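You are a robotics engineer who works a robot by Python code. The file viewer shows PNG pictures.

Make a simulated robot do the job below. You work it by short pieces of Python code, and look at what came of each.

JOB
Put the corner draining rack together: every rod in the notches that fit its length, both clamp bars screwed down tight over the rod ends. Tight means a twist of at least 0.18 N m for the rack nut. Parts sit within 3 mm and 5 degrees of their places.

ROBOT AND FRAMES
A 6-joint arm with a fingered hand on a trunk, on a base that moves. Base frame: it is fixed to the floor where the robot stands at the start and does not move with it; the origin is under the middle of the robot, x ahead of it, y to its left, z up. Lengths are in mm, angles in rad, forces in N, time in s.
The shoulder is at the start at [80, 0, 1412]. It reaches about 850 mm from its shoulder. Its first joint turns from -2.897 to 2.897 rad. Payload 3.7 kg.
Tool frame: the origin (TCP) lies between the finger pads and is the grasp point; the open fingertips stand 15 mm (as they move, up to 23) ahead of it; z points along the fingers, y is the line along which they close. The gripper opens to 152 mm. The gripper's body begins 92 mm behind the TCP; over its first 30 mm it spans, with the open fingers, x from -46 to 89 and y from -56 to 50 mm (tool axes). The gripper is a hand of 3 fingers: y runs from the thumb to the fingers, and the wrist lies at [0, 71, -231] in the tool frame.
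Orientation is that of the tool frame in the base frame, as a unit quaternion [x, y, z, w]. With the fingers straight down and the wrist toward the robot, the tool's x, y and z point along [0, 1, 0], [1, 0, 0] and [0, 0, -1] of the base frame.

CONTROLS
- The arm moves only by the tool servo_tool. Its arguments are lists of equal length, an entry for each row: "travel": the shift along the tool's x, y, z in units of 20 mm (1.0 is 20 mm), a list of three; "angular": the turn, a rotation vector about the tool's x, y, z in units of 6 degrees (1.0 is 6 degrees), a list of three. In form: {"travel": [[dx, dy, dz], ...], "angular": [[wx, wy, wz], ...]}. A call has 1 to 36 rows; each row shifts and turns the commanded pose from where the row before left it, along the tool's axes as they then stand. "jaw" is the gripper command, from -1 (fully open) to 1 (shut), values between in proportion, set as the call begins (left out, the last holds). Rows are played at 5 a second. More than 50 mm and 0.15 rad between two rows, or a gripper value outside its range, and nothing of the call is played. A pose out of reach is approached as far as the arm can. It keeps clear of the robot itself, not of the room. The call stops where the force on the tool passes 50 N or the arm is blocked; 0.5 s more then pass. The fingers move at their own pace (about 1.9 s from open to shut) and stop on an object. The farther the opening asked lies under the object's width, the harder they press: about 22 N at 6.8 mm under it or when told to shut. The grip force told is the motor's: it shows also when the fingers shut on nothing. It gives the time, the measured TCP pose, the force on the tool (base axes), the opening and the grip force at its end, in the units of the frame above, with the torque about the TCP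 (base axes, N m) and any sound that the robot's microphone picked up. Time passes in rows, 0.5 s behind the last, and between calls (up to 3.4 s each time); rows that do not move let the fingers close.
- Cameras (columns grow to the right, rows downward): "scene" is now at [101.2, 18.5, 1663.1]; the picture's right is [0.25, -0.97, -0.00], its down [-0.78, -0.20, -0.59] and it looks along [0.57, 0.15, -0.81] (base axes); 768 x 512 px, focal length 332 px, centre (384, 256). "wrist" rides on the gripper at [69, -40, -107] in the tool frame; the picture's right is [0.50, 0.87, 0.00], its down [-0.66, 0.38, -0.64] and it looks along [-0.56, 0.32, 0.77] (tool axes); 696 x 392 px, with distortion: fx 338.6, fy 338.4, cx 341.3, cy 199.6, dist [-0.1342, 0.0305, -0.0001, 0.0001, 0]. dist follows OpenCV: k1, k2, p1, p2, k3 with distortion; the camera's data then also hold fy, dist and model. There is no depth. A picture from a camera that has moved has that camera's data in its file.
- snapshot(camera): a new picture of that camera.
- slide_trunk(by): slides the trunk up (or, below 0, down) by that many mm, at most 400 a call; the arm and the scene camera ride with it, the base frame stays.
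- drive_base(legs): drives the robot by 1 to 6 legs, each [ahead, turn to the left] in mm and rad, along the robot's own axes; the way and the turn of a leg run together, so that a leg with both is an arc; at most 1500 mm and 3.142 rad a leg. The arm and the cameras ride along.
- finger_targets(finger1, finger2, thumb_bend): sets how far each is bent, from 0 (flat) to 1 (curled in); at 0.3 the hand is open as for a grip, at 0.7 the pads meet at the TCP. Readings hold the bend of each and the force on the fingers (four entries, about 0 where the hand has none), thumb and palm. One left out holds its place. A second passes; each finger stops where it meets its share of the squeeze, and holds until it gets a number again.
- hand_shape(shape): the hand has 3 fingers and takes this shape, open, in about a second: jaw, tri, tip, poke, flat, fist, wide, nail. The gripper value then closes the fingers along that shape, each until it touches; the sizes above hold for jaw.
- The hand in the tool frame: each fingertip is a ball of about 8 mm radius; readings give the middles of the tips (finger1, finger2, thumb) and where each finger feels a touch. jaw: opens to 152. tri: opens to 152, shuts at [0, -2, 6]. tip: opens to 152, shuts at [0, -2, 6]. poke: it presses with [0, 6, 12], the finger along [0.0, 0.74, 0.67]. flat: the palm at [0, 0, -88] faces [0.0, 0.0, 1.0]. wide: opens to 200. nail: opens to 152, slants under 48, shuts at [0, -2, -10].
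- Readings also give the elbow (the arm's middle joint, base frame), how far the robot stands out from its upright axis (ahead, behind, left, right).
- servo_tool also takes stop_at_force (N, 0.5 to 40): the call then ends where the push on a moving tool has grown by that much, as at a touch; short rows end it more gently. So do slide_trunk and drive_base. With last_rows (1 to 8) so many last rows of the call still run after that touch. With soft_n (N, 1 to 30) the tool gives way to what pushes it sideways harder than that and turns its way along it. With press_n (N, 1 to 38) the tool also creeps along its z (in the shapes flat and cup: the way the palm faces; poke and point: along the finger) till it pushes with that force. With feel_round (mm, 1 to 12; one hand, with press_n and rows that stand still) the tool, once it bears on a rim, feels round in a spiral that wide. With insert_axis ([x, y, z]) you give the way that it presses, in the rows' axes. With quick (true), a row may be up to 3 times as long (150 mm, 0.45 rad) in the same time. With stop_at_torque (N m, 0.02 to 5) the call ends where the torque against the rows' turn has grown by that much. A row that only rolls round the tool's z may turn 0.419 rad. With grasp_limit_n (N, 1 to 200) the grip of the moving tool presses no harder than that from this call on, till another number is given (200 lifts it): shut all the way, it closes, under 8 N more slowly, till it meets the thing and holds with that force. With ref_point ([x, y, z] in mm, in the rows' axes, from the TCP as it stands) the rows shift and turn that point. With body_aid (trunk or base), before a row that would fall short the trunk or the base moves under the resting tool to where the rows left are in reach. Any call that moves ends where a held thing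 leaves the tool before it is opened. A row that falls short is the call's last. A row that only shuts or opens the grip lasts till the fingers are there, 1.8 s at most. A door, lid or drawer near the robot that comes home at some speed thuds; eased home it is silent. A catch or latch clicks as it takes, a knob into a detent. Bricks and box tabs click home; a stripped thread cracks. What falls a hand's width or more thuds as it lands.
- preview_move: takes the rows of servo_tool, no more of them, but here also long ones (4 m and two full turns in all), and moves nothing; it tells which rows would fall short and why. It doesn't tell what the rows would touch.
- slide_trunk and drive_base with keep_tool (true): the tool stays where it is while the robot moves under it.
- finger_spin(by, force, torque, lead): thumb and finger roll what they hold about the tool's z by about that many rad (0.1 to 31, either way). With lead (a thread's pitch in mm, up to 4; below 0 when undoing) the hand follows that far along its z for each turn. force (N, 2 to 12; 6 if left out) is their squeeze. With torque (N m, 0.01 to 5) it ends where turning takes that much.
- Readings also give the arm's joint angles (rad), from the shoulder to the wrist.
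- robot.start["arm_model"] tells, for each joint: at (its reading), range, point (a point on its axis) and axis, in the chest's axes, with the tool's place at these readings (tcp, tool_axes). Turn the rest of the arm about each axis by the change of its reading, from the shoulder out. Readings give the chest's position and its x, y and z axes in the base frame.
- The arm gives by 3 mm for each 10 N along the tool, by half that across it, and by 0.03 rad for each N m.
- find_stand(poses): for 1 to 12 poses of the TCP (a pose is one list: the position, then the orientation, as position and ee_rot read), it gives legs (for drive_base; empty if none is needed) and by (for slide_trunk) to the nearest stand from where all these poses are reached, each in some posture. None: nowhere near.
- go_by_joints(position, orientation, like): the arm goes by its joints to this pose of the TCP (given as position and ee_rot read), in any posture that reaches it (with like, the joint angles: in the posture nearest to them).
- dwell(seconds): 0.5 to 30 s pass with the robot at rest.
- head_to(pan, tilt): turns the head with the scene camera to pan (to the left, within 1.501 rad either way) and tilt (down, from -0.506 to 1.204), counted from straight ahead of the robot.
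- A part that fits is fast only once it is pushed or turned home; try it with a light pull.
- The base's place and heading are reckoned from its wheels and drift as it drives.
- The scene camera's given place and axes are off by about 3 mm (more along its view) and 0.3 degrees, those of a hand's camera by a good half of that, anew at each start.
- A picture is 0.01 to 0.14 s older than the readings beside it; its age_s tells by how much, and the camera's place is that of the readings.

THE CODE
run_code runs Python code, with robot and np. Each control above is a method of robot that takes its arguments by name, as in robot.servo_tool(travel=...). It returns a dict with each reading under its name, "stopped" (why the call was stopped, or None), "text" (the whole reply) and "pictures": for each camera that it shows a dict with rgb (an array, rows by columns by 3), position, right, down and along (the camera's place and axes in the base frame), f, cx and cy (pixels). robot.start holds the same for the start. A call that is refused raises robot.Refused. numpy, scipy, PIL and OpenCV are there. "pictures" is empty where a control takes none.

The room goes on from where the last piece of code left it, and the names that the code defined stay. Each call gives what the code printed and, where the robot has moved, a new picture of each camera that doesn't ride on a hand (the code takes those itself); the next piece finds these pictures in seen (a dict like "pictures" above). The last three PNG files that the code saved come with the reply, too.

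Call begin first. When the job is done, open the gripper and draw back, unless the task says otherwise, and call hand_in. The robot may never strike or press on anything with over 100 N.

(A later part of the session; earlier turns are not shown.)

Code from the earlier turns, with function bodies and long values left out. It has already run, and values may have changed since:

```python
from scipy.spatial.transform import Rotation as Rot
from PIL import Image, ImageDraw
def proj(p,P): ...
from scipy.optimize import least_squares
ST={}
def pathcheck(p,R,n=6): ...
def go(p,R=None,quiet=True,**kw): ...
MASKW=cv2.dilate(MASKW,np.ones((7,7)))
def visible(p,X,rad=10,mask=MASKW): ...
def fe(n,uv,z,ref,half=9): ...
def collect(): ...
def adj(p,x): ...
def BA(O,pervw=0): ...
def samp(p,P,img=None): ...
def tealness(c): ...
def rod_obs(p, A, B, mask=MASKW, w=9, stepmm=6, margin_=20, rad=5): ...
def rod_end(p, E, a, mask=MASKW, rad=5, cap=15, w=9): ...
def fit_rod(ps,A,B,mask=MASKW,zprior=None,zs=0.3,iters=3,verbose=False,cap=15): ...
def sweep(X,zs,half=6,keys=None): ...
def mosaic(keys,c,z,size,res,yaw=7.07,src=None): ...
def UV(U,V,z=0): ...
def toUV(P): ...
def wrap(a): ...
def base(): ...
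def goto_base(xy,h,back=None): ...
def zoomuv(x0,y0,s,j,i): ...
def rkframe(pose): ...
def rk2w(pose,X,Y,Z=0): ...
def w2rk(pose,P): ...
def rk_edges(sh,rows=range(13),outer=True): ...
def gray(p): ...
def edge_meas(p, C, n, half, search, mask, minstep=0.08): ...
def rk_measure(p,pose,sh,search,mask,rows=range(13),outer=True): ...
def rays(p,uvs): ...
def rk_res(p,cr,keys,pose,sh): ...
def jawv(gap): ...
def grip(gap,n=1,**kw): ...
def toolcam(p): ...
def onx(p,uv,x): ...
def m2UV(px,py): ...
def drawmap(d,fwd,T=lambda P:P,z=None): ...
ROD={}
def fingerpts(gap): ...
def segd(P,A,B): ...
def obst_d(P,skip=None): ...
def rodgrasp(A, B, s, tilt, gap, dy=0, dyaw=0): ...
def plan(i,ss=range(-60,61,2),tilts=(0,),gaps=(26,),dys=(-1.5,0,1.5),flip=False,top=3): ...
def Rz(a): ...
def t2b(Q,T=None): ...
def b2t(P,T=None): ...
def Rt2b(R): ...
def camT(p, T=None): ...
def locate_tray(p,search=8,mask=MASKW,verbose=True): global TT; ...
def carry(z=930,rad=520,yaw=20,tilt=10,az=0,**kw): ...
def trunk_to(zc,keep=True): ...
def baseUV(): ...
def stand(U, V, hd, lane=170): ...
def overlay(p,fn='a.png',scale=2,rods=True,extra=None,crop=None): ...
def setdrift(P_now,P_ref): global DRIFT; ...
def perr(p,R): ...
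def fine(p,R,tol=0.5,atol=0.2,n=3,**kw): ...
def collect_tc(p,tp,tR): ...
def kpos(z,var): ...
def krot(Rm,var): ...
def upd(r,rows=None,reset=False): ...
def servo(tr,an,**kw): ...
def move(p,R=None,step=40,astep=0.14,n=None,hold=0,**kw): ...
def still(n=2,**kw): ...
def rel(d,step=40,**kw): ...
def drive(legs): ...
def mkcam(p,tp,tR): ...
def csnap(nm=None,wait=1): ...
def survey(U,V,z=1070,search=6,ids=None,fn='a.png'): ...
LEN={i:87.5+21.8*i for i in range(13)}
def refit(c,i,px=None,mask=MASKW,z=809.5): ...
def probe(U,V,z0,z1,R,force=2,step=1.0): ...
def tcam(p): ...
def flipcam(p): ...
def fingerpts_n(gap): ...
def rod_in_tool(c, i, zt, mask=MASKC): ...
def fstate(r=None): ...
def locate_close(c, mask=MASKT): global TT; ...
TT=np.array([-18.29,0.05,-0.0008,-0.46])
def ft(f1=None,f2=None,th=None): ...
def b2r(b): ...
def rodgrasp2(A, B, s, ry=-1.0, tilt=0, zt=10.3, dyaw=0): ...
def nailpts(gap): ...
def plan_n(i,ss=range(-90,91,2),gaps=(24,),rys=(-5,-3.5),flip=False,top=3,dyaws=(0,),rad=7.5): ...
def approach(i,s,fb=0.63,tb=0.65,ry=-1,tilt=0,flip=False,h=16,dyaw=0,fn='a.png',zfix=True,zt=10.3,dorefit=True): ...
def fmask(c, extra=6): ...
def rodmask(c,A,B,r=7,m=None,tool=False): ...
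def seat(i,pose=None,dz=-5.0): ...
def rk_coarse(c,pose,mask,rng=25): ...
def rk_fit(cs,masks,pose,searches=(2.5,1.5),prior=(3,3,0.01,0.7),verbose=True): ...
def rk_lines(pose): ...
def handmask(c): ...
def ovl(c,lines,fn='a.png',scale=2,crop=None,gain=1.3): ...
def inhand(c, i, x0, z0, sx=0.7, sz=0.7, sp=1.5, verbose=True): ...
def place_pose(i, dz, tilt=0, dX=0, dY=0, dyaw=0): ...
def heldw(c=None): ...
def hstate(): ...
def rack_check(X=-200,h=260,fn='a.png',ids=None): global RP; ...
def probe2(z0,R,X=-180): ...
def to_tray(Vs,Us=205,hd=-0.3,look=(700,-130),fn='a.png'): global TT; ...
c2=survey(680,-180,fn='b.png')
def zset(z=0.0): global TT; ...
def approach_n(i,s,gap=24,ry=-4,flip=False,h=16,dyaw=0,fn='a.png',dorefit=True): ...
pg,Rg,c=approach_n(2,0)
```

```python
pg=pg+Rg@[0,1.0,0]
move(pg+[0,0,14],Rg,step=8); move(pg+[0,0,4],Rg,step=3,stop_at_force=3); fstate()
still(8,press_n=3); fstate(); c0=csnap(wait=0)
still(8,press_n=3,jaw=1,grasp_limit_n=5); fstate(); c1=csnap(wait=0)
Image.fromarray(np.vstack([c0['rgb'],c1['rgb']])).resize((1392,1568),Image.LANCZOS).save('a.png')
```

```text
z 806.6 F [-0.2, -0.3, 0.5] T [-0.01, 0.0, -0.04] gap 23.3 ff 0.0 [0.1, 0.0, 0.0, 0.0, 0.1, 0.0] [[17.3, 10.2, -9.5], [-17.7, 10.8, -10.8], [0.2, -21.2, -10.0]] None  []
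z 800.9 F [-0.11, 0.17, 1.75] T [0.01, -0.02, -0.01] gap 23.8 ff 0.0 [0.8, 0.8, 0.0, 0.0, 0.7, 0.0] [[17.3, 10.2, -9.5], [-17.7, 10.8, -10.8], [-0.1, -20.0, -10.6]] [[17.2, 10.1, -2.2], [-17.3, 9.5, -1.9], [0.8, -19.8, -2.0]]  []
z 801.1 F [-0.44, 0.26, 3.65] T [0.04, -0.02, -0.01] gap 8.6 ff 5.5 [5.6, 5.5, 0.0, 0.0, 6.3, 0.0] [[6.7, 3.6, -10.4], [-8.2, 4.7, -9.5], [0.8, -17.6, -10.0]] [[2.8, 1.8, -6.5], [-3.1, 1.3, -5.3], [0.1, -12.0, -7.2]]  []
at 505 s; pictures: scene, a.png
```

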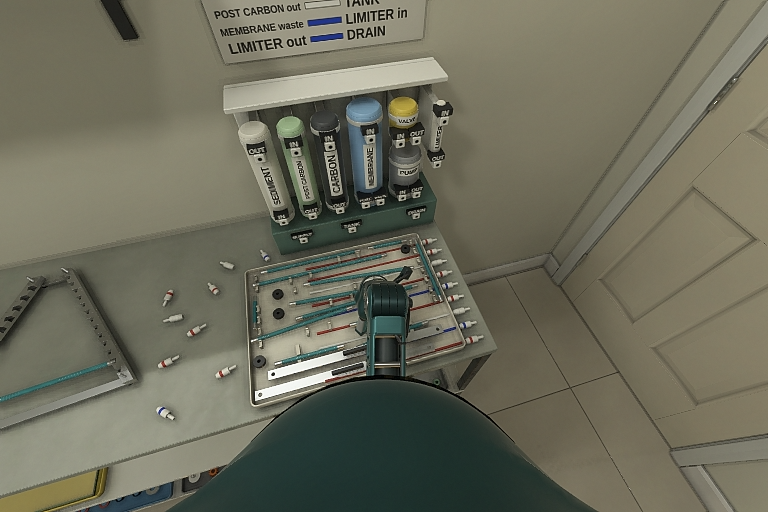

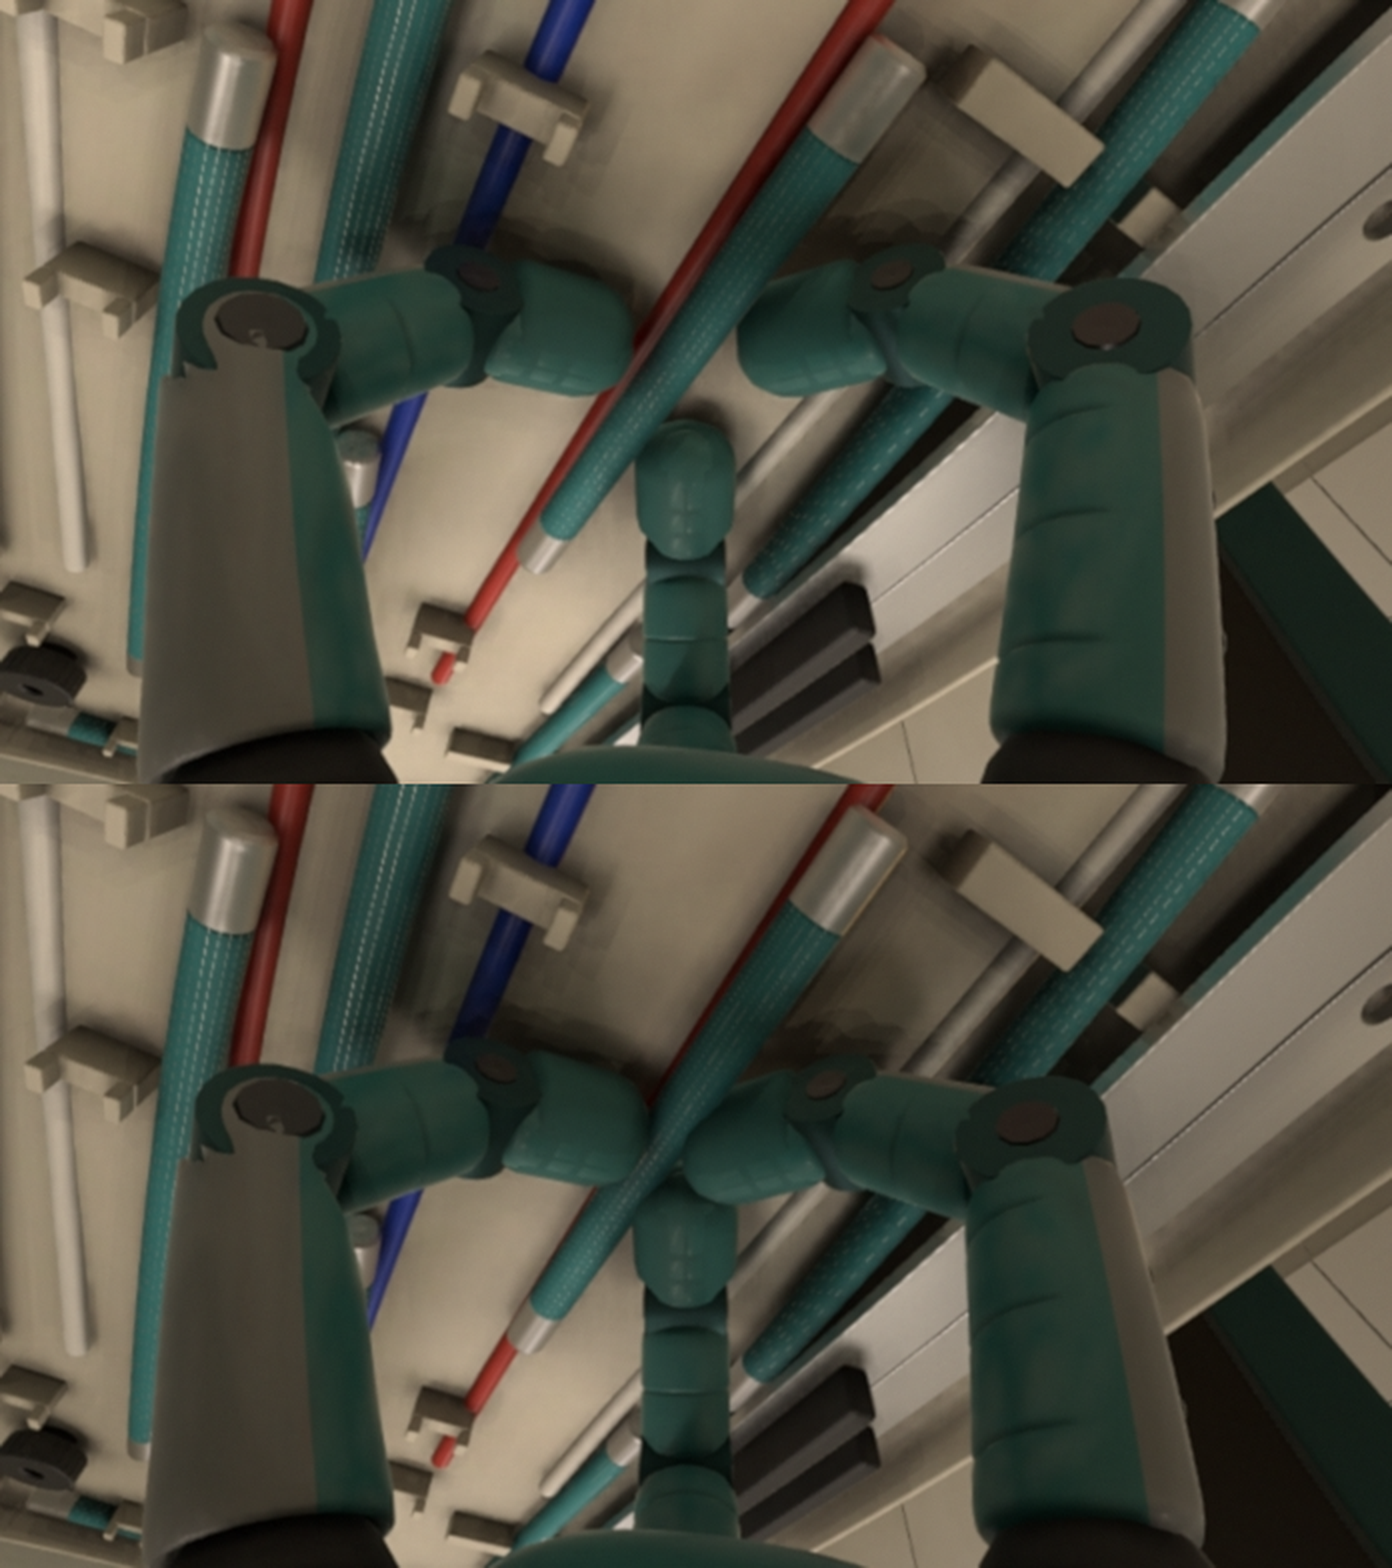

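```python
rel([0,0,24],step=8,hold=3); fstate(); still(5); fstate()
c=csnap(); ovl(c,[])
```

```text
z 825.7 F [0.25, 0.18, -0.28] T [0.0, 0.0, -0.01] gap 7.8 ff 4.7 [4.2, 5.1, 0.0, 0.1, 5.6, 0.0] [[6.7, 3.6, -10.4], [-7.4, 3.6, -10.3], [-0.3, -18.2, -9.1]] [[4.1, 0.2, -6.7], [-4.3, -0.8, -7.0], [0.1, -12.5, -7.1]]  []
z 825.5 F [0.25, 0.05, -0.29] T [-0.03, 0.01, -0.01] gap 7.8 ff 5.0 [4.2, 5.2, 0.1, 0.0, 5.5, 0.0] [[6.7, 3.6, -10.4], [-7.4, 3.6, -10.3], [-0.3, -18.2, -9.1]] [[4.1, 0.2, -7.7], [-4.2, -1.2, -6.8], [-0.3, -12.0, -7.6]]  []
at 508 s; pictures: scene, a.png
```

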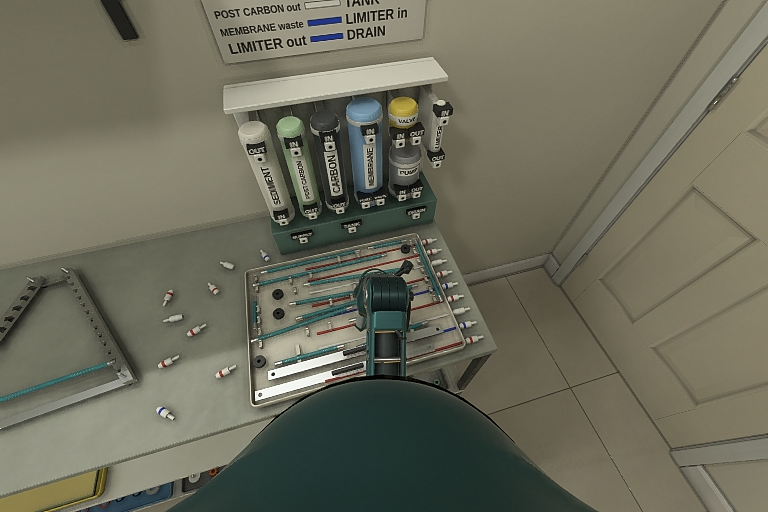

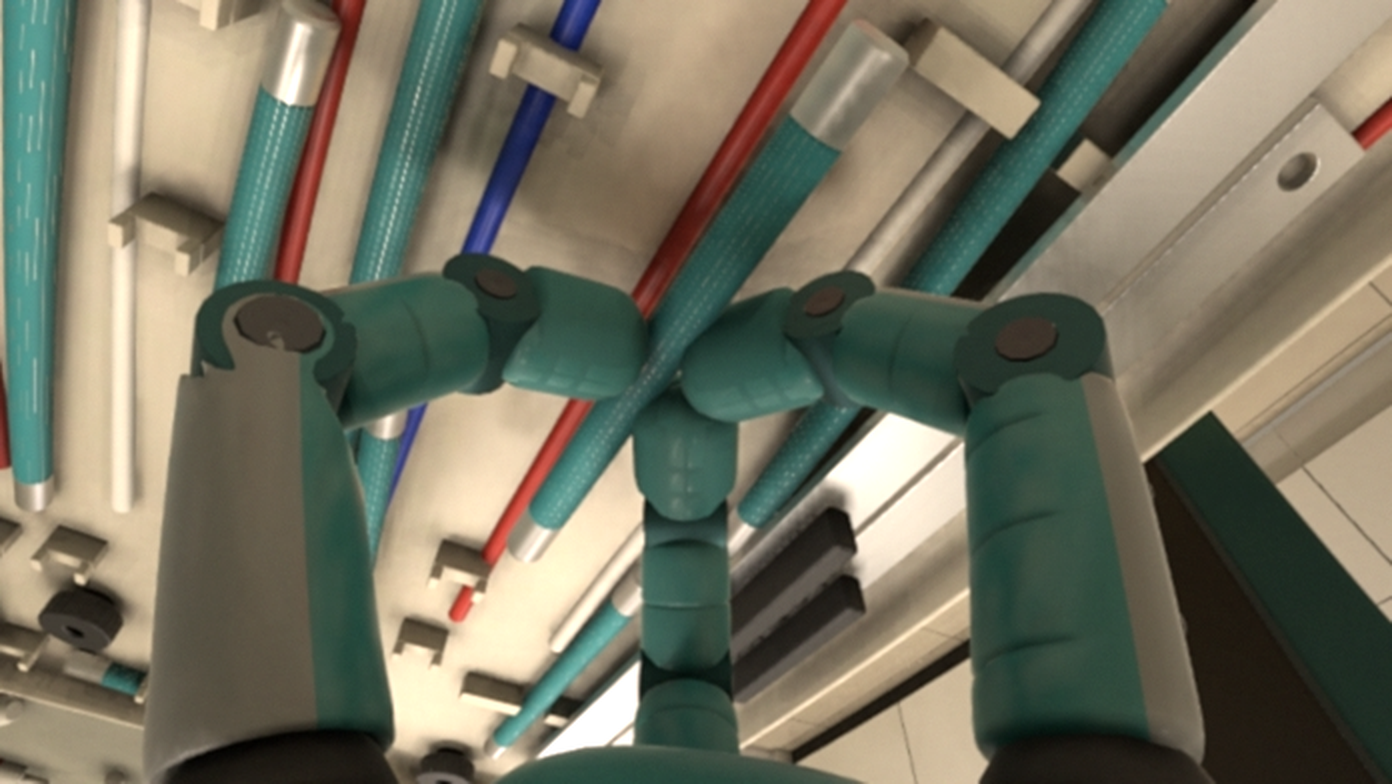

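```python
rel([0,0,-18],step=6); rel([0,0,-9],step=1.5,stop_at_force=2); fstate()
grip(24); still(2); rel([0,0,35],step=10)
MASKN=np.zeros((392,696),np.uint8); MASKN[115:285,:]=1; MASKN[115:392,60:205]=1; MASKN[115:392,480:]=1; MASKN[200:392,310:375]=1
upd(robot.hand_shape(shape='tip')); grip(26); still(2)
c=csnap(); m=fmask(c,2)
ROD[2]=[ROD[2][0]+[1,0,0],ROD[2][1]+[1,0,0]]
refit(c,2,mask=m); overlay(c)
```

```text
z 803.1 F [0.6, -0.3, -0.3] T [0.01, -0.01, 0.0] gap 7.9 ff 5.6 [5.2, 6.4, 0.0, 0.0, 6.2, 0.0] [[6.7, 3.6, -10.4], [-7.4, 3.6, -10.3], [-0.3, -18.2, -9.1]] [[4.2, 0.4, -7.2], [-4.1, -1.8, -6.3], [0.3, -12.3, -6.5]] stopped in row 5: the force on the tool changed by as much as was asked; the commanded pose now lies on the row's line, as far along as the tool got ["stopped in row 5: the force on the tool changed by as much as was asked; the commanded pose now lies on the row's line, as far along as the tool got"]
rod 2 not found
at 518 s; pictures: scene, a.png
```

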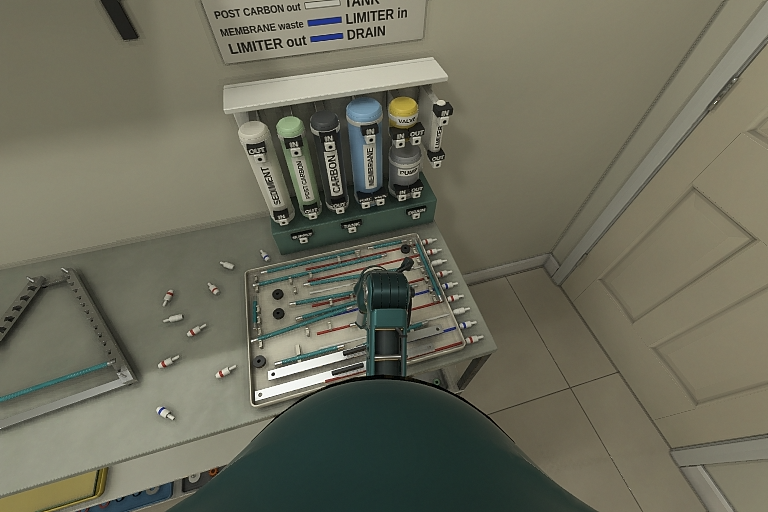

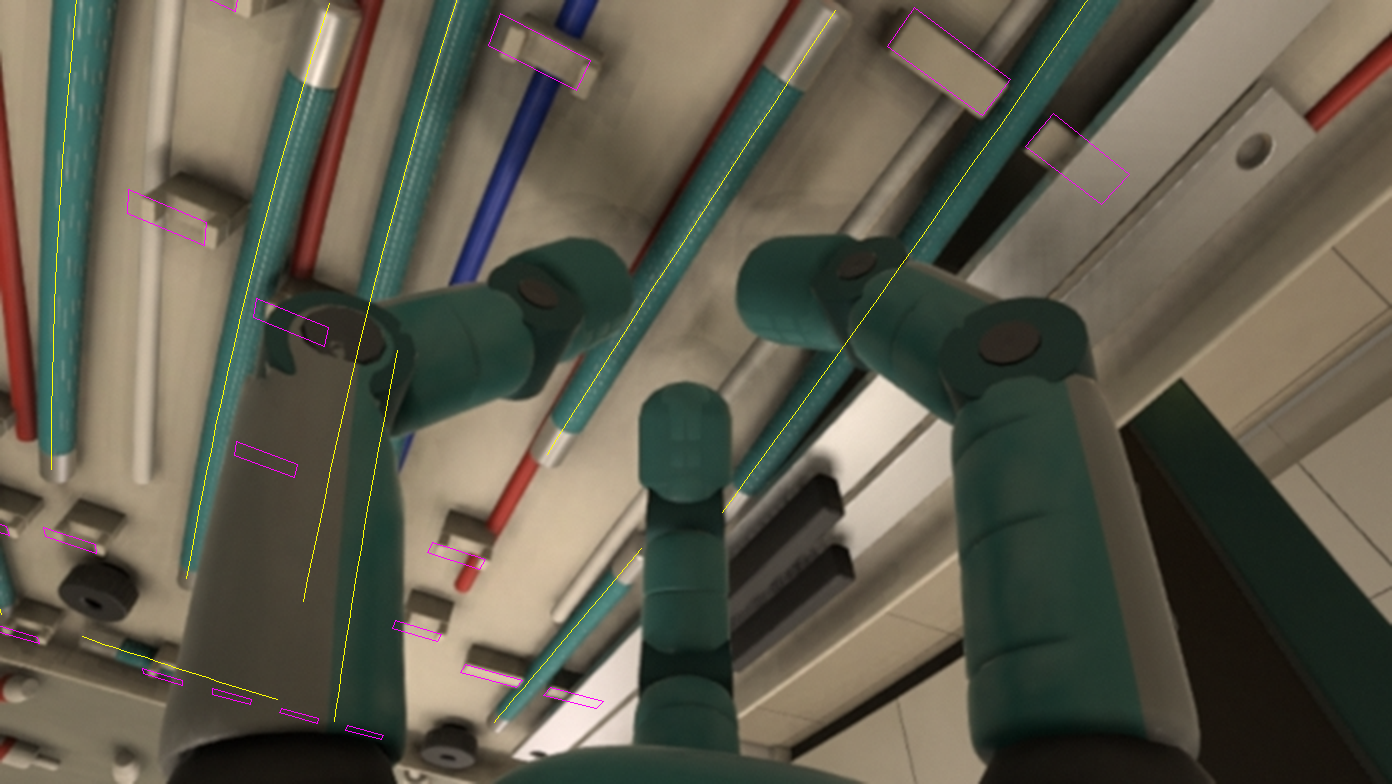

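```python
pg,Rg=rodgrasp2(t2b(ROD[2][0]),t2b(ROD[2][1]),0,-4.5,zt=11)
move(pg+[0,0,14],Rg,step=8); move(pg+[0,0,3],Rg,step=3,stop_at_force=3); fstate()
still(8,press_n=3); fstate()
still(8,press_n=3,jaw=1,grasp_limit_n=5); fstate(); c0=csnap(wait=0)
rel([0,0,16],step=8,hold=3); fstate(); still(5); fstate(); c1=csnap(wait=0)
Image.fromarray(np.vstack([c0['rgb'],c1['rgb']])).resize((1392,1568),Image.LANCZOS).save('a.png')
```

```text
z 823.1 F [-0.4, -0.2, -0.2] T [0.03, 0.02, -0.04] gap 25.7 ff 0.0 [0.1, 0.0, 0.0, 0.0, 0.1, 0.1] [[18.5, 10.0, 6.8], [-17.4, 10.2, 6.4], [-0.5, -20.8, 5.5]] None  []
z 820.1 F [-0.09, -0.27, 1.57] T [-0.02, 0.02, -0.07] gap 26.6 ff 0.2 [1.4, 0.5, 0.0, 0.1, 0.6, 0.1] [[18.5, 10.0, 6.8], [-17.4, 10.2, 6.4], [-0.5, -20.8, 5.5]] [[16.9, 9.0, 15.7], [-15.1, 12.5, 15.6], [3.8, -22.7, 15.2]]  []
z 820.4 F [-0.34, 0.01, 3.6] T [0.0, -0.02, -0.02] gap 7.1 ff 4.9 [0.0, 0.1, 0.0, 0.1, 6.0, 0.1] [[6.8, 3.5, 6.0], [-5.3, 3.3, 5.8], [0.2, -15.7, 5.3]] [None, None, [-0.3, -10.8, 8.6]]  []
z 832.5 F [-0.3, -0.2, -0.1] T [0.0, 0.01, -0.03] gap 0.0 ff 0.0 [0.0, 0.0, 0.0, 0.0, 0.0, 0.1] [[6.8, 4.8, 7.0], [-7.1, 4.2, 6.9], [-0.4, -9.5, 7.0]] None stopped in row 3: the held thing left the tool; the commanded pose is now the measured one ['stopped in row 3: the held thing left the tool; the commanded pose is now the measured one']
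z 832.5 F [-0.05, -0.11, -0.05] T [0.01, 0.0, -0.01] gap 0.0 ff 4.9 [0.1, 0.1, 0.0, 0.0, 0.1, 0.0] [[6.3, 4.2, 6.9], [-5.7, 4.8, 7.2], [0.6, -7.9, 7.4]] None  []
at 526 s; pictures: scene, a.png
```

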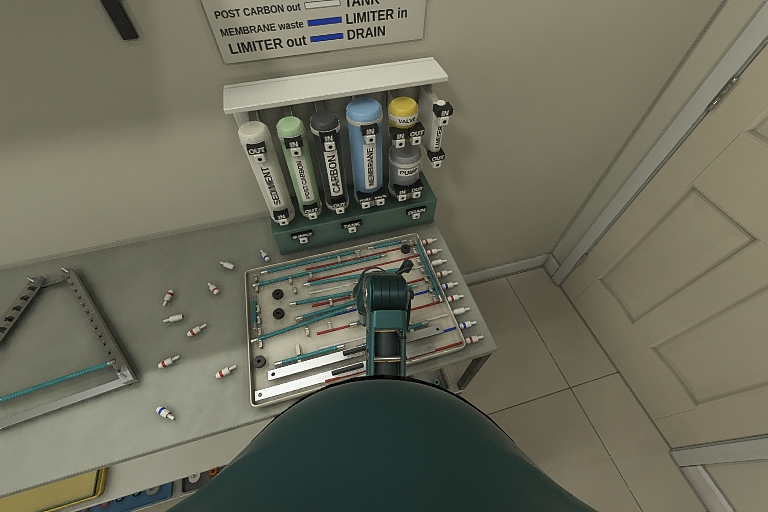

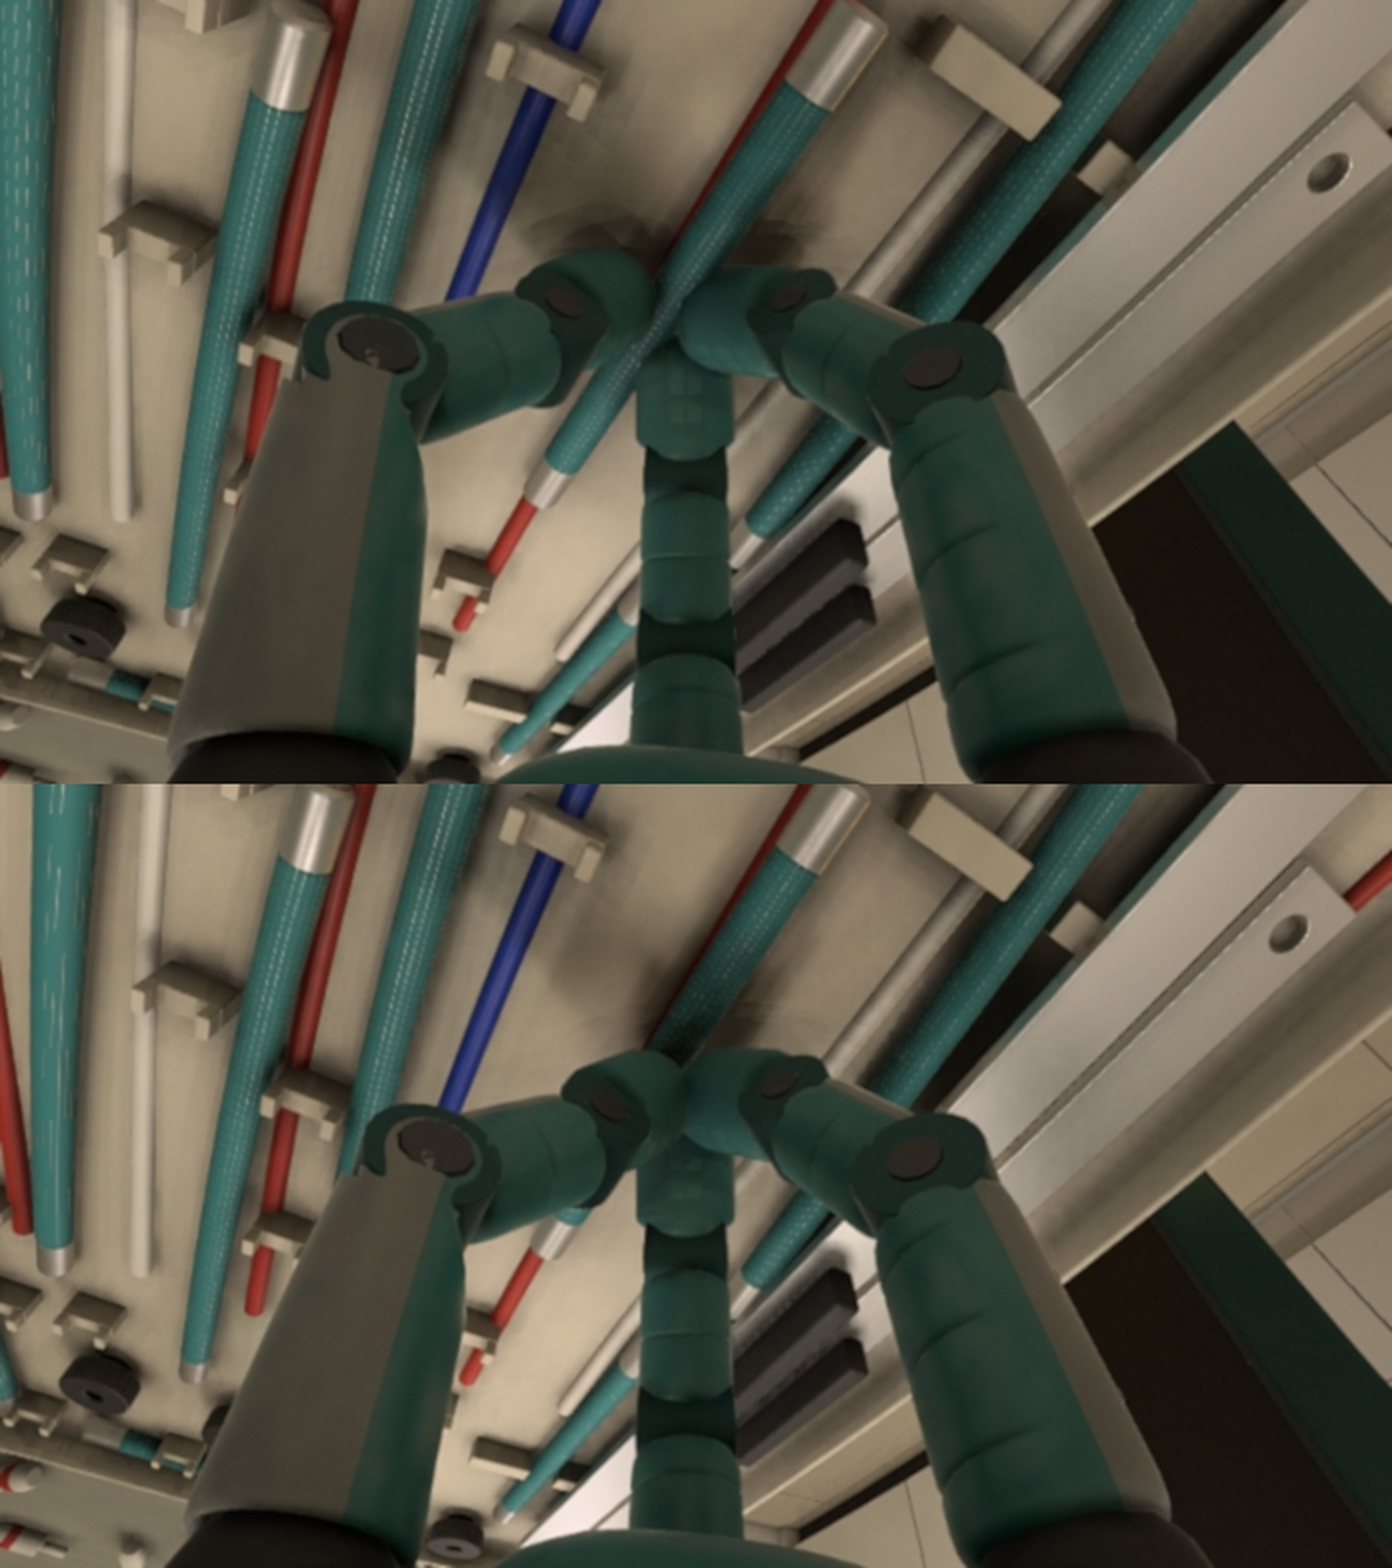

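```python
rel([0,0,10]); grip(28); still(2)
_ro=rod_obs
def rod_obs(p,A,B,mask=MASKW,w=9,stepmm=6,margin_=20,rad=5):
    L=np.linalg.norm(B-A); a=(B-A)/L; out=[]
    for t in np.arange(margin_,L-margin_+.1,stepmm if L>200 else 3):
        X=A+a*t
        d=X-p['position']; n=np.cross(a,d); n/=np.linalg.norm(n)
        if not all(visible(p,X+k*n,0.5,mask) for k in(-6.5,0,6.5)): continue
        ss=np.arange(-w,w+.01,0.2)
        c,_=samp(p,X+ss[None,:,None]*n+np.array([-1,0,1.])[:,None,None]*a)
        c=c.mean(0); g=c[:,1]-c[:,0]
        i0=np.argmax(np.convolve(g,np.ones(25)/25,'same')); pk=np.percentile(g[max(0,i0-12):i0+12],50)
        if pk<10: continue
        tn=tealness(c); pk=np.median(tn[max(0,i0-12):i0+12]); th=0.35*pk
        if tn[i0]<th: continue
        l=i0;h=i0
        while l>0 and tn[l]>th:l-=1
        while h<len(ss)-1 and tn[h]>th:h+=1
        if l==0 or h==len(ss)-1: continue
        sl=ss[l]+0.2*(th-tn[l])/(tn[l+1]-tn[l]); sh=ss[h]-0.2*(th-tn[h])/(tn[h-1]-tn[h])
        if tn[max(0,l-5)]<-0.16: sl-=0.35
        if tn[min(len(ss)-1,h+5)]<-0.16: sh+=0.35
        if abs(sh-sl-9.4)>1.8: continue
        Y=X+n*(sl+sh)/2; dd=Y-p['position']
        out.append((p['position'],dd/np.linalg.norm(dd),sh-sl,t))
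    return out
c=csnap(); refit(c,2,mask=fmask(c,2))
pg,Rg=rodgrasp2(t2b(ROD[2][0]),t2b(ROD[2][1]),0,-1.5,zt=11)
move(pg+[0,0,14],Rg,step=8); move(pg+[0,0,3],Rg,step=3,stop_at_force=3); fstate()
still(8,press_n=3); fstate()
still(8,press_n=3,jaw=1,grasp_limit_n=5); fstate(); c0=csnap(wait=0)
rel([0,0,16],step=8,hold=3); fstate(); still(5); fstate(); c1=csnap(wait=0)
Image.fromarray(np.vstack([c0['rgb'],c1['rgb']])).resize((1392,1568),Image.LANCZOS).save('a.png')
```

```text
rod 2 [ 654.4 -108.   809.5] [ 651.1 -238.8  809.5] moved [ 1.6 -0.5  0. ] [ 1.1 -0.9  0. ] L 130.8 17 1 1 9.6
z 823.4 F [0.0, 0.8, -0.2] T [0.01, 0.02, 0.0] gap 28.2 ff 0.1 [0.1, 0.1, 0.0, 0.0, 0.0, 0.0] [[19.4, 10.8, 6.4], [-19.0, 11.5, 5.8], [0.3, -21.9, 6.0]] None  []
z 819.4 F [0.0, 0.05, 1.76] T [-0.01, -0.01, 0.03] gap 28.3 ff 0.0 [0.1, 1.4, 0.0, 0.0, 1.5, 0.0] [[19.4, 10.8, 6.4], [-19.0, 11.5, 5.8], [0.3, -21.9, 6.0]] [None, [-18.5, 9.4, 15.2], [-0.7, -24.0, 15.1]]  []
z 819.4 F [-0.13, 0.1, 3.27] T [0.0, -0.06, 0.02] gap 7.6 ff 4.8 [0.0, 5.8, 0.0, 0.1, 6.0, 0.0] [[7.1, 3.4, 4.7], [-6.9, 4.5, 6.4], [0.4, -16.1, 6.2]] [None, [-2.2, 0.5, 7.4], [-0.5, -10.0, 9.7]]  []
z 834.9 F [0.3, 0.02, 0.14] T [-0.02, -0.02, 0.0] gap 7.3 ff 5.5 [0.1, 0.0, 0.0, 0.0, 4.8, 0.0] [[7.1, 3.4, 4.7], [-6.1, 3.9, 6.6], [0.1, -15.0, 5.6]] [None, None, [0.3, -9.2, 9.5]]  []
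z 834.6 F [0.08, 0.01, -0.28] T [0.01, -0.02, -0.01] gap 7.3 ff 4.8 [0.0, 0.0, 0.1, 0.0, 4.8, 0.0] [[7.1, 3.4, 4.7], [-6.1, 3.9, 6.6], [0.1, -15.0, 5.6]] [None, None, [0.5, -9.8, 8.8]]  []
at 536 s; pictures: scene, a.png
```

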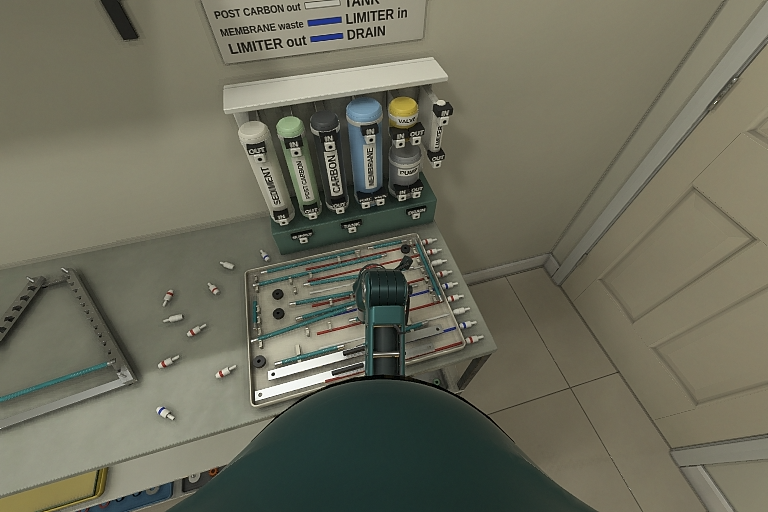

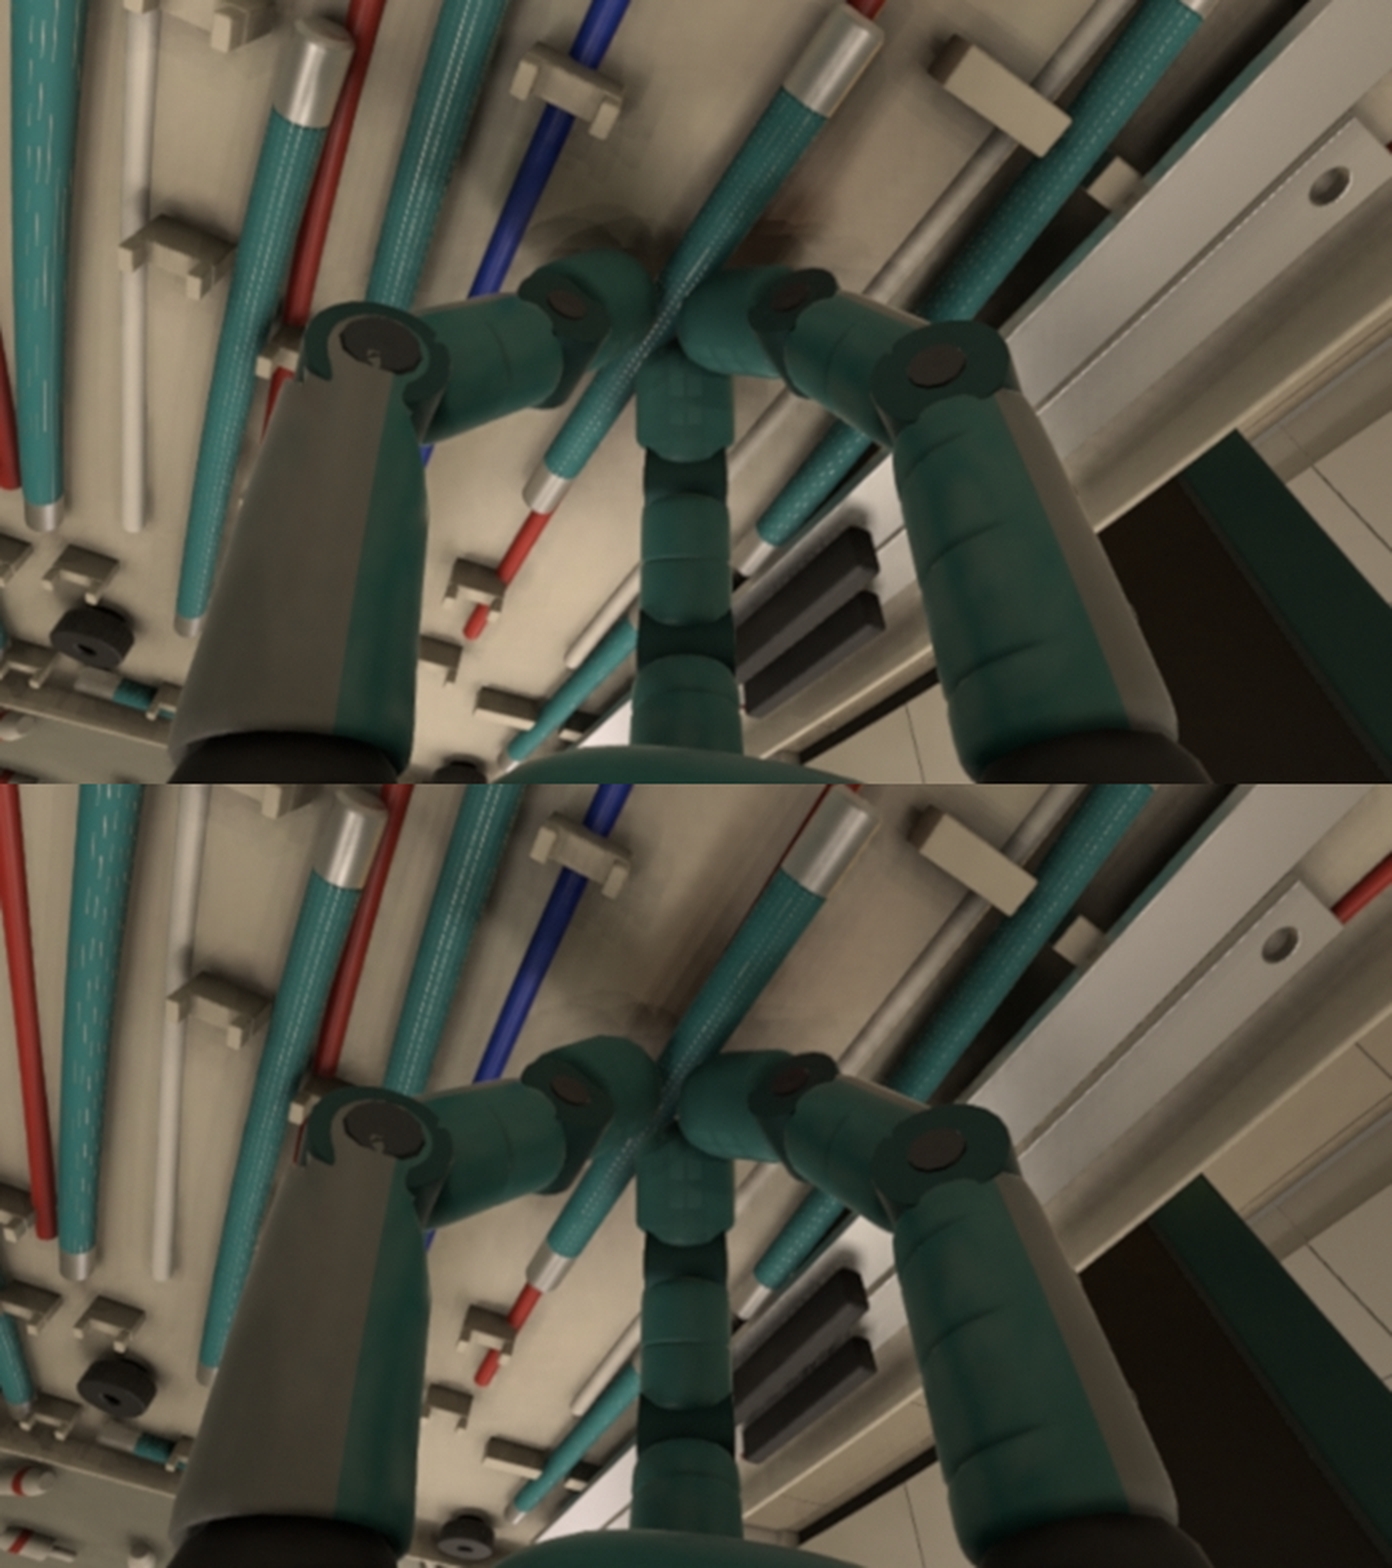

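```python
rel([0,0,10],step=5,hold=1)
HELD=[np.array([-65.5,-5.5,10.5]),np.array([65.5,-5.5,10.5])]
c=csnap(); HELD=inhand(c,2,0,10.5,sp=3)
def pose_for(A,B,tilt=0):
    # tool pose that lays the held rod on the line A->B (base frame)
    h0,h1=HELD; a=(h1-h0)/np.linalg.norm(h1-h0); y=np.array([0,1.,0])-a*a[1]; y/=np.linalg.norm(y); Rh=np.stack([a,y,np.cross(a,y)],1)
    a=(B-A)/np.linalg.norm(B-A); y=np.cross([0,0,-1.],a); y/=np.linalg.norm(y)
    R=np.stack([a,y,np.cross(a,y)],1)@Rot.from_rotvec([np.radians(tilt),0,0]).as_matrix()@Rh.T
    return (A+B)/2-R@(h0+h1)/2,R
ZS=818.0; ZF=808.8; US=663.0
def station(i,over=14):
    L=LEN[i]
    if L>=280:
        vB=min(-330,-35-L) if L<300 else -334
        return np.array([US,vB+L,ZS]),np.array([US,vB,ZS])
    sl=(ZS-ZF)/(L-over-3); A=np.array([US,-61+over,ZS+sl*(over+3)]); return A,A+np.array([0,-1,-sl])/np.hypot(1,sl)*L
A,B=station(2); print(A,B)
p,R=pose_for(t2b(A),t2b(B)); go(p+[0,0,24],R,step=15,astep=0.05); fstate(); move(p+[0,0,10],R,step=5,hold=1)
c=csnap(); overlay(c,extra=[[t2b(A+(B-A)*t) for t in np.linspace(0,1,9)]]); print(b2t(np.array(heldw())))
```

```text
inhand [-65.3  -5.5  14.9] [65.5 -7.1  6.3] n 5 end True res 0.11 [-0.2  0.2  1.3 -0.1]
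[663.         -47.         819.37072743] [ 663.         -177.6759025   808.83419542]
Traceback (most recent call last):
  File "code70", line 19, in <module>
    p,R=pose_for(t2b(A),t2b(B)); go(p+[0,0,24],R,step=15,astep=0.05); fstate(); move(p+[0,0,10],R,step=5,hold=1)
                                 ~~^^^^^^^^^^^^^^^^^^^^^^^^^^^^^^^^^
  File "code10", line 10, in go
    if w>1: raise RuntimeError('unreachable %s %s'%(w,q.round(2)))
            ^^^^^^^^^^^^^^^^^^^^^^^^^^^^^^^^^^^^^^^^^^^^^^^^^^^^^^
RuntimeError: unreachable 12.602694122819804 [-0.04  0.05  0.    2.13  0.29 -1.51  3.  ]
at 537 s; pictures: scene
```

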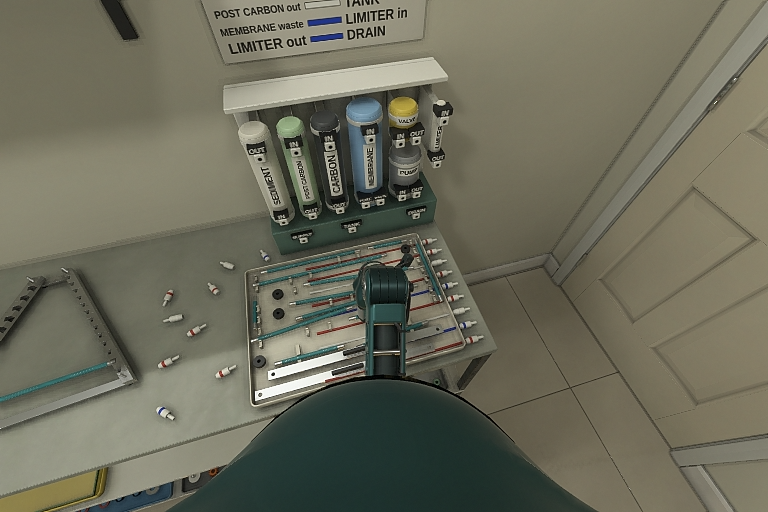

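```python
def inhand(c,i,x0,z0,sx=0.7,sz=0.7,sp=1.5,verbose=True):
    fc=flipcam(c); L=LEN[i]; F=np.array([1,-1,-1.])
    A,B=(HELD[0]*F,HELD[1]*F); m=np.zeros((392,696),np.uint8)
    for it in range(3):
        a=(B-A)/np.linalg.norm(B-A)
        ob=[o for o in rod_obs(fc,A,B,m,stepmm=3,margin_=18,w=8) if abs(o[2]-9.4)<0.9]
        Es=[]
        for sg,E in ((-1,A),(1,B)):
            e=rod_end(fc,E,sg*a,None,w=7)
            if e is not None:
                X=E-sg*15*a+e[0]*sg*a; d=fc['position']-X; n=d-a*(d@a); n/=np.linalg.norm(n); Es.append((sg,proj(fc,X+4.85*n)))
        o_=np.array([o[0] for o in ob]).reshape(-1,3);d_=np.array([o[1] for o in ob]).reshape(-1,3)
        def ends(x):
            a=np.array([1,x[2],x[3]]); a/=np.linalg.norm(a); C=np.array([0,x[0],x[1]])+a*x[4]; return C-a*L/2,C+a*L/2,a
        y0=-(HELD[0][1]+HELD[1][1])/2
        def f(x):
            A2,B2,a=ends(x); cr=np.cross(d_,a); cr/=np.linalg.norm(cr,axis=1)[:,None]
            r=list(((A2-o_)*cr).sum(1)/0.3)+[(x[1]+z0)/sz,(x[4]-x0)/sx,x[3]/np.radians(sp),(x[0]-y0)/3,x[2]/0.05]
            for sg,uvE in Es:
                X=(A2+B2)/2+sg*(L/2-15)*a; d=fc['position']-X; n=d-a*(d@a); n/=np.linalg.norm(n); t=proj(fc,X+4.85*n+a)-proj(fc,X+4.85*n); t/=np.linalg.norm(t)
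                r.append((proj(fc,X+4.85*n)-uvE)@t/0.5)
            return np.array(r)
        s=least_squares(f,[y0,-z0,0,0,x0],loss='soft_l1',x_scale=[1,1,.01,.01,1]); A,B,a=ends(s.x)
    if verbose: print('inhand',(A*F).round(1),(B*F).round(1),'n',len(ob),'x',np.round([min([o[3] for o in ob] or [0]),max([o[3] for o in ob] or [0])]),'ends',[e[0] for e in Es],'res',np.abs(s.fun[:len(ob)]).mean().round(2),s.fun[len(ob):].round(1))
    return [A*F,B*F]
HELD=[np.array([-65.5,-5.5,10.5]),np.array([65.5,-5.5,10.5])]
c=csnap(); HELD=inhand(c,2,0,10.5,sp=3); fstate()
ovl(c,[[heldw(c)[0]+(heldw(c)[1]-heldw(c)[0])*t for t in np.linspace(0,1,20)]])
A,B=station(2)
for tl in (-10,0,10,20):
    p,R=pose_for(t2b(A),t2b(B),tl); print(tl,pathcheck(p+[0,0,24],R))
```

```text
inhand [-64.3  -5.5  13.3] [66.7 -6.7  8.4] n 20 x [ 18. 111.] ends [-1, 1] res 0.21 [-0.5  1.8  0.7  0.2  0.2 -0.2 -0.1]
z 845.3 F [0.06, 0.12, -0.57] T [0.01, 0.03, -0.01] gap 7.3 ff 4.7 [0.0, 0.1, 0.0, 0.0, 4.8, 0.1] [[7.1, 3.4, 4.7], [-6.1, 3.9, 6.6], [0.1, -15.0, 5.6]] [None, None, [0.0, -10.2, 9.3]]  []
-10 (np.float64(18.809258195990996), 4.440892098500626e-16, array([-0.0885033 ,  0.17990394,  0.        ,  2.00877373,  0.22902027,
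       -1.67955034,  3.00197   ]))
0 (np.float64(13.08343960221796), 4.440892098500626e-16, array([-0.06494883,  0.05150316,  0.        ,  2.13704541,  0.25988334,
       -1.50831065,  3.00197   ]))
10 (np.float64(5.2757796598686255), 4.440892098500626e-16, array([-0.05741219, -0.08065438,  0.        ,  2.22184785,  0.2727755 ,
       -1.29405741,  3.00197   ]))
20 (np.float64(4.415700975790179e-12), 0.03226874108152078, array([-0.05396063, -0.21520377,  0.        ,  2.25786523,  0.30099816,
       -1.03103397,  2.96970126]))
at 537 s; pictures: scene, a.png
```

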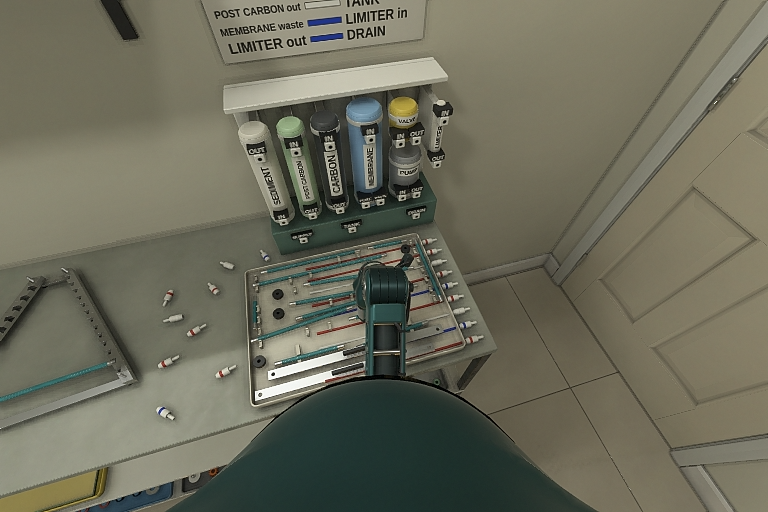

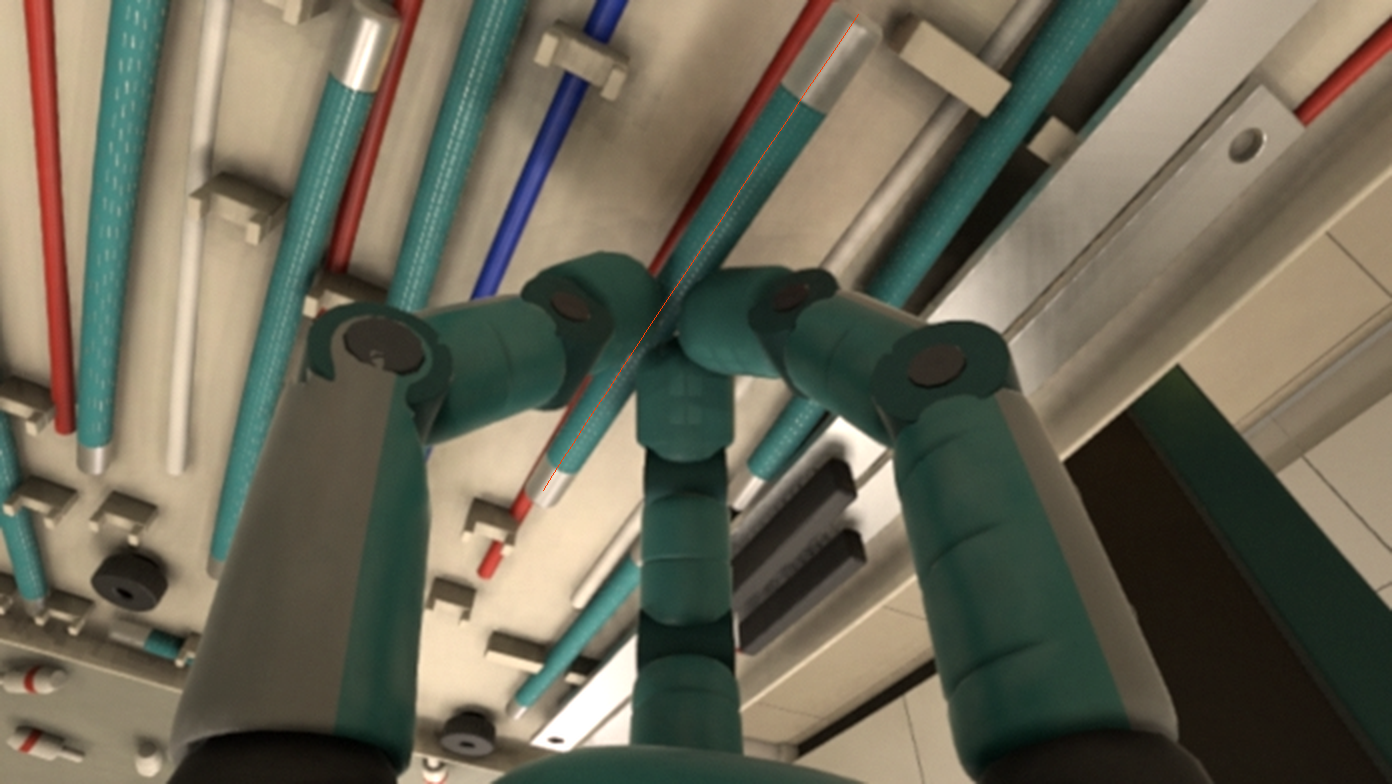

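```python
def station_r(i,over=10):
    L=LEN[i]; sl=(ZS-ZF)/(L-over-3); B=np.array([US,-321-over,ZS+sl*(over+3)]); return B+np.array([0,1,-sl])/np.hypot(1,sl)*L,B
A,B=station_r(2); print(A,B)
p,R=pose_for(t2b(A),t2b(B)); p=p+R@[0,0.8,0]; go(p+[0,0,24],R,step=15,astep=0.05); fstate(); move(p+[0,0,10],R,step=5,hold=1)
c=csnap(); overlay(c,extra=[[t2b(A+(B-A)*t) for t in np.linspace(0,1,9)]]); print(b2t(np.array(heldw())))
```

```text
[ 663.         -200.2959838   808.83084717] [ 663.        -331.         819.0127011]
z 848.3 F [0.2, 0.0, 0.0] T [-0.02, -0.03, 0.03] gap 7.3 ff 5.1 [0.0, 0.1, 0.1, 0.1, 4.8, 0.0] [[7.1, 3.4, 4.7], [-6.1, 3.9, 6.6], [0.1, -15.0, 5.6]] [None, None, [-0.7, -10.1, 9.0]]  []
[[ 662.22741314 -200.73169671  818.76067166]
 [ 662.52101541 -331.4261686   829.06012869]]
at 541 s; pictures: scene, a.png
```

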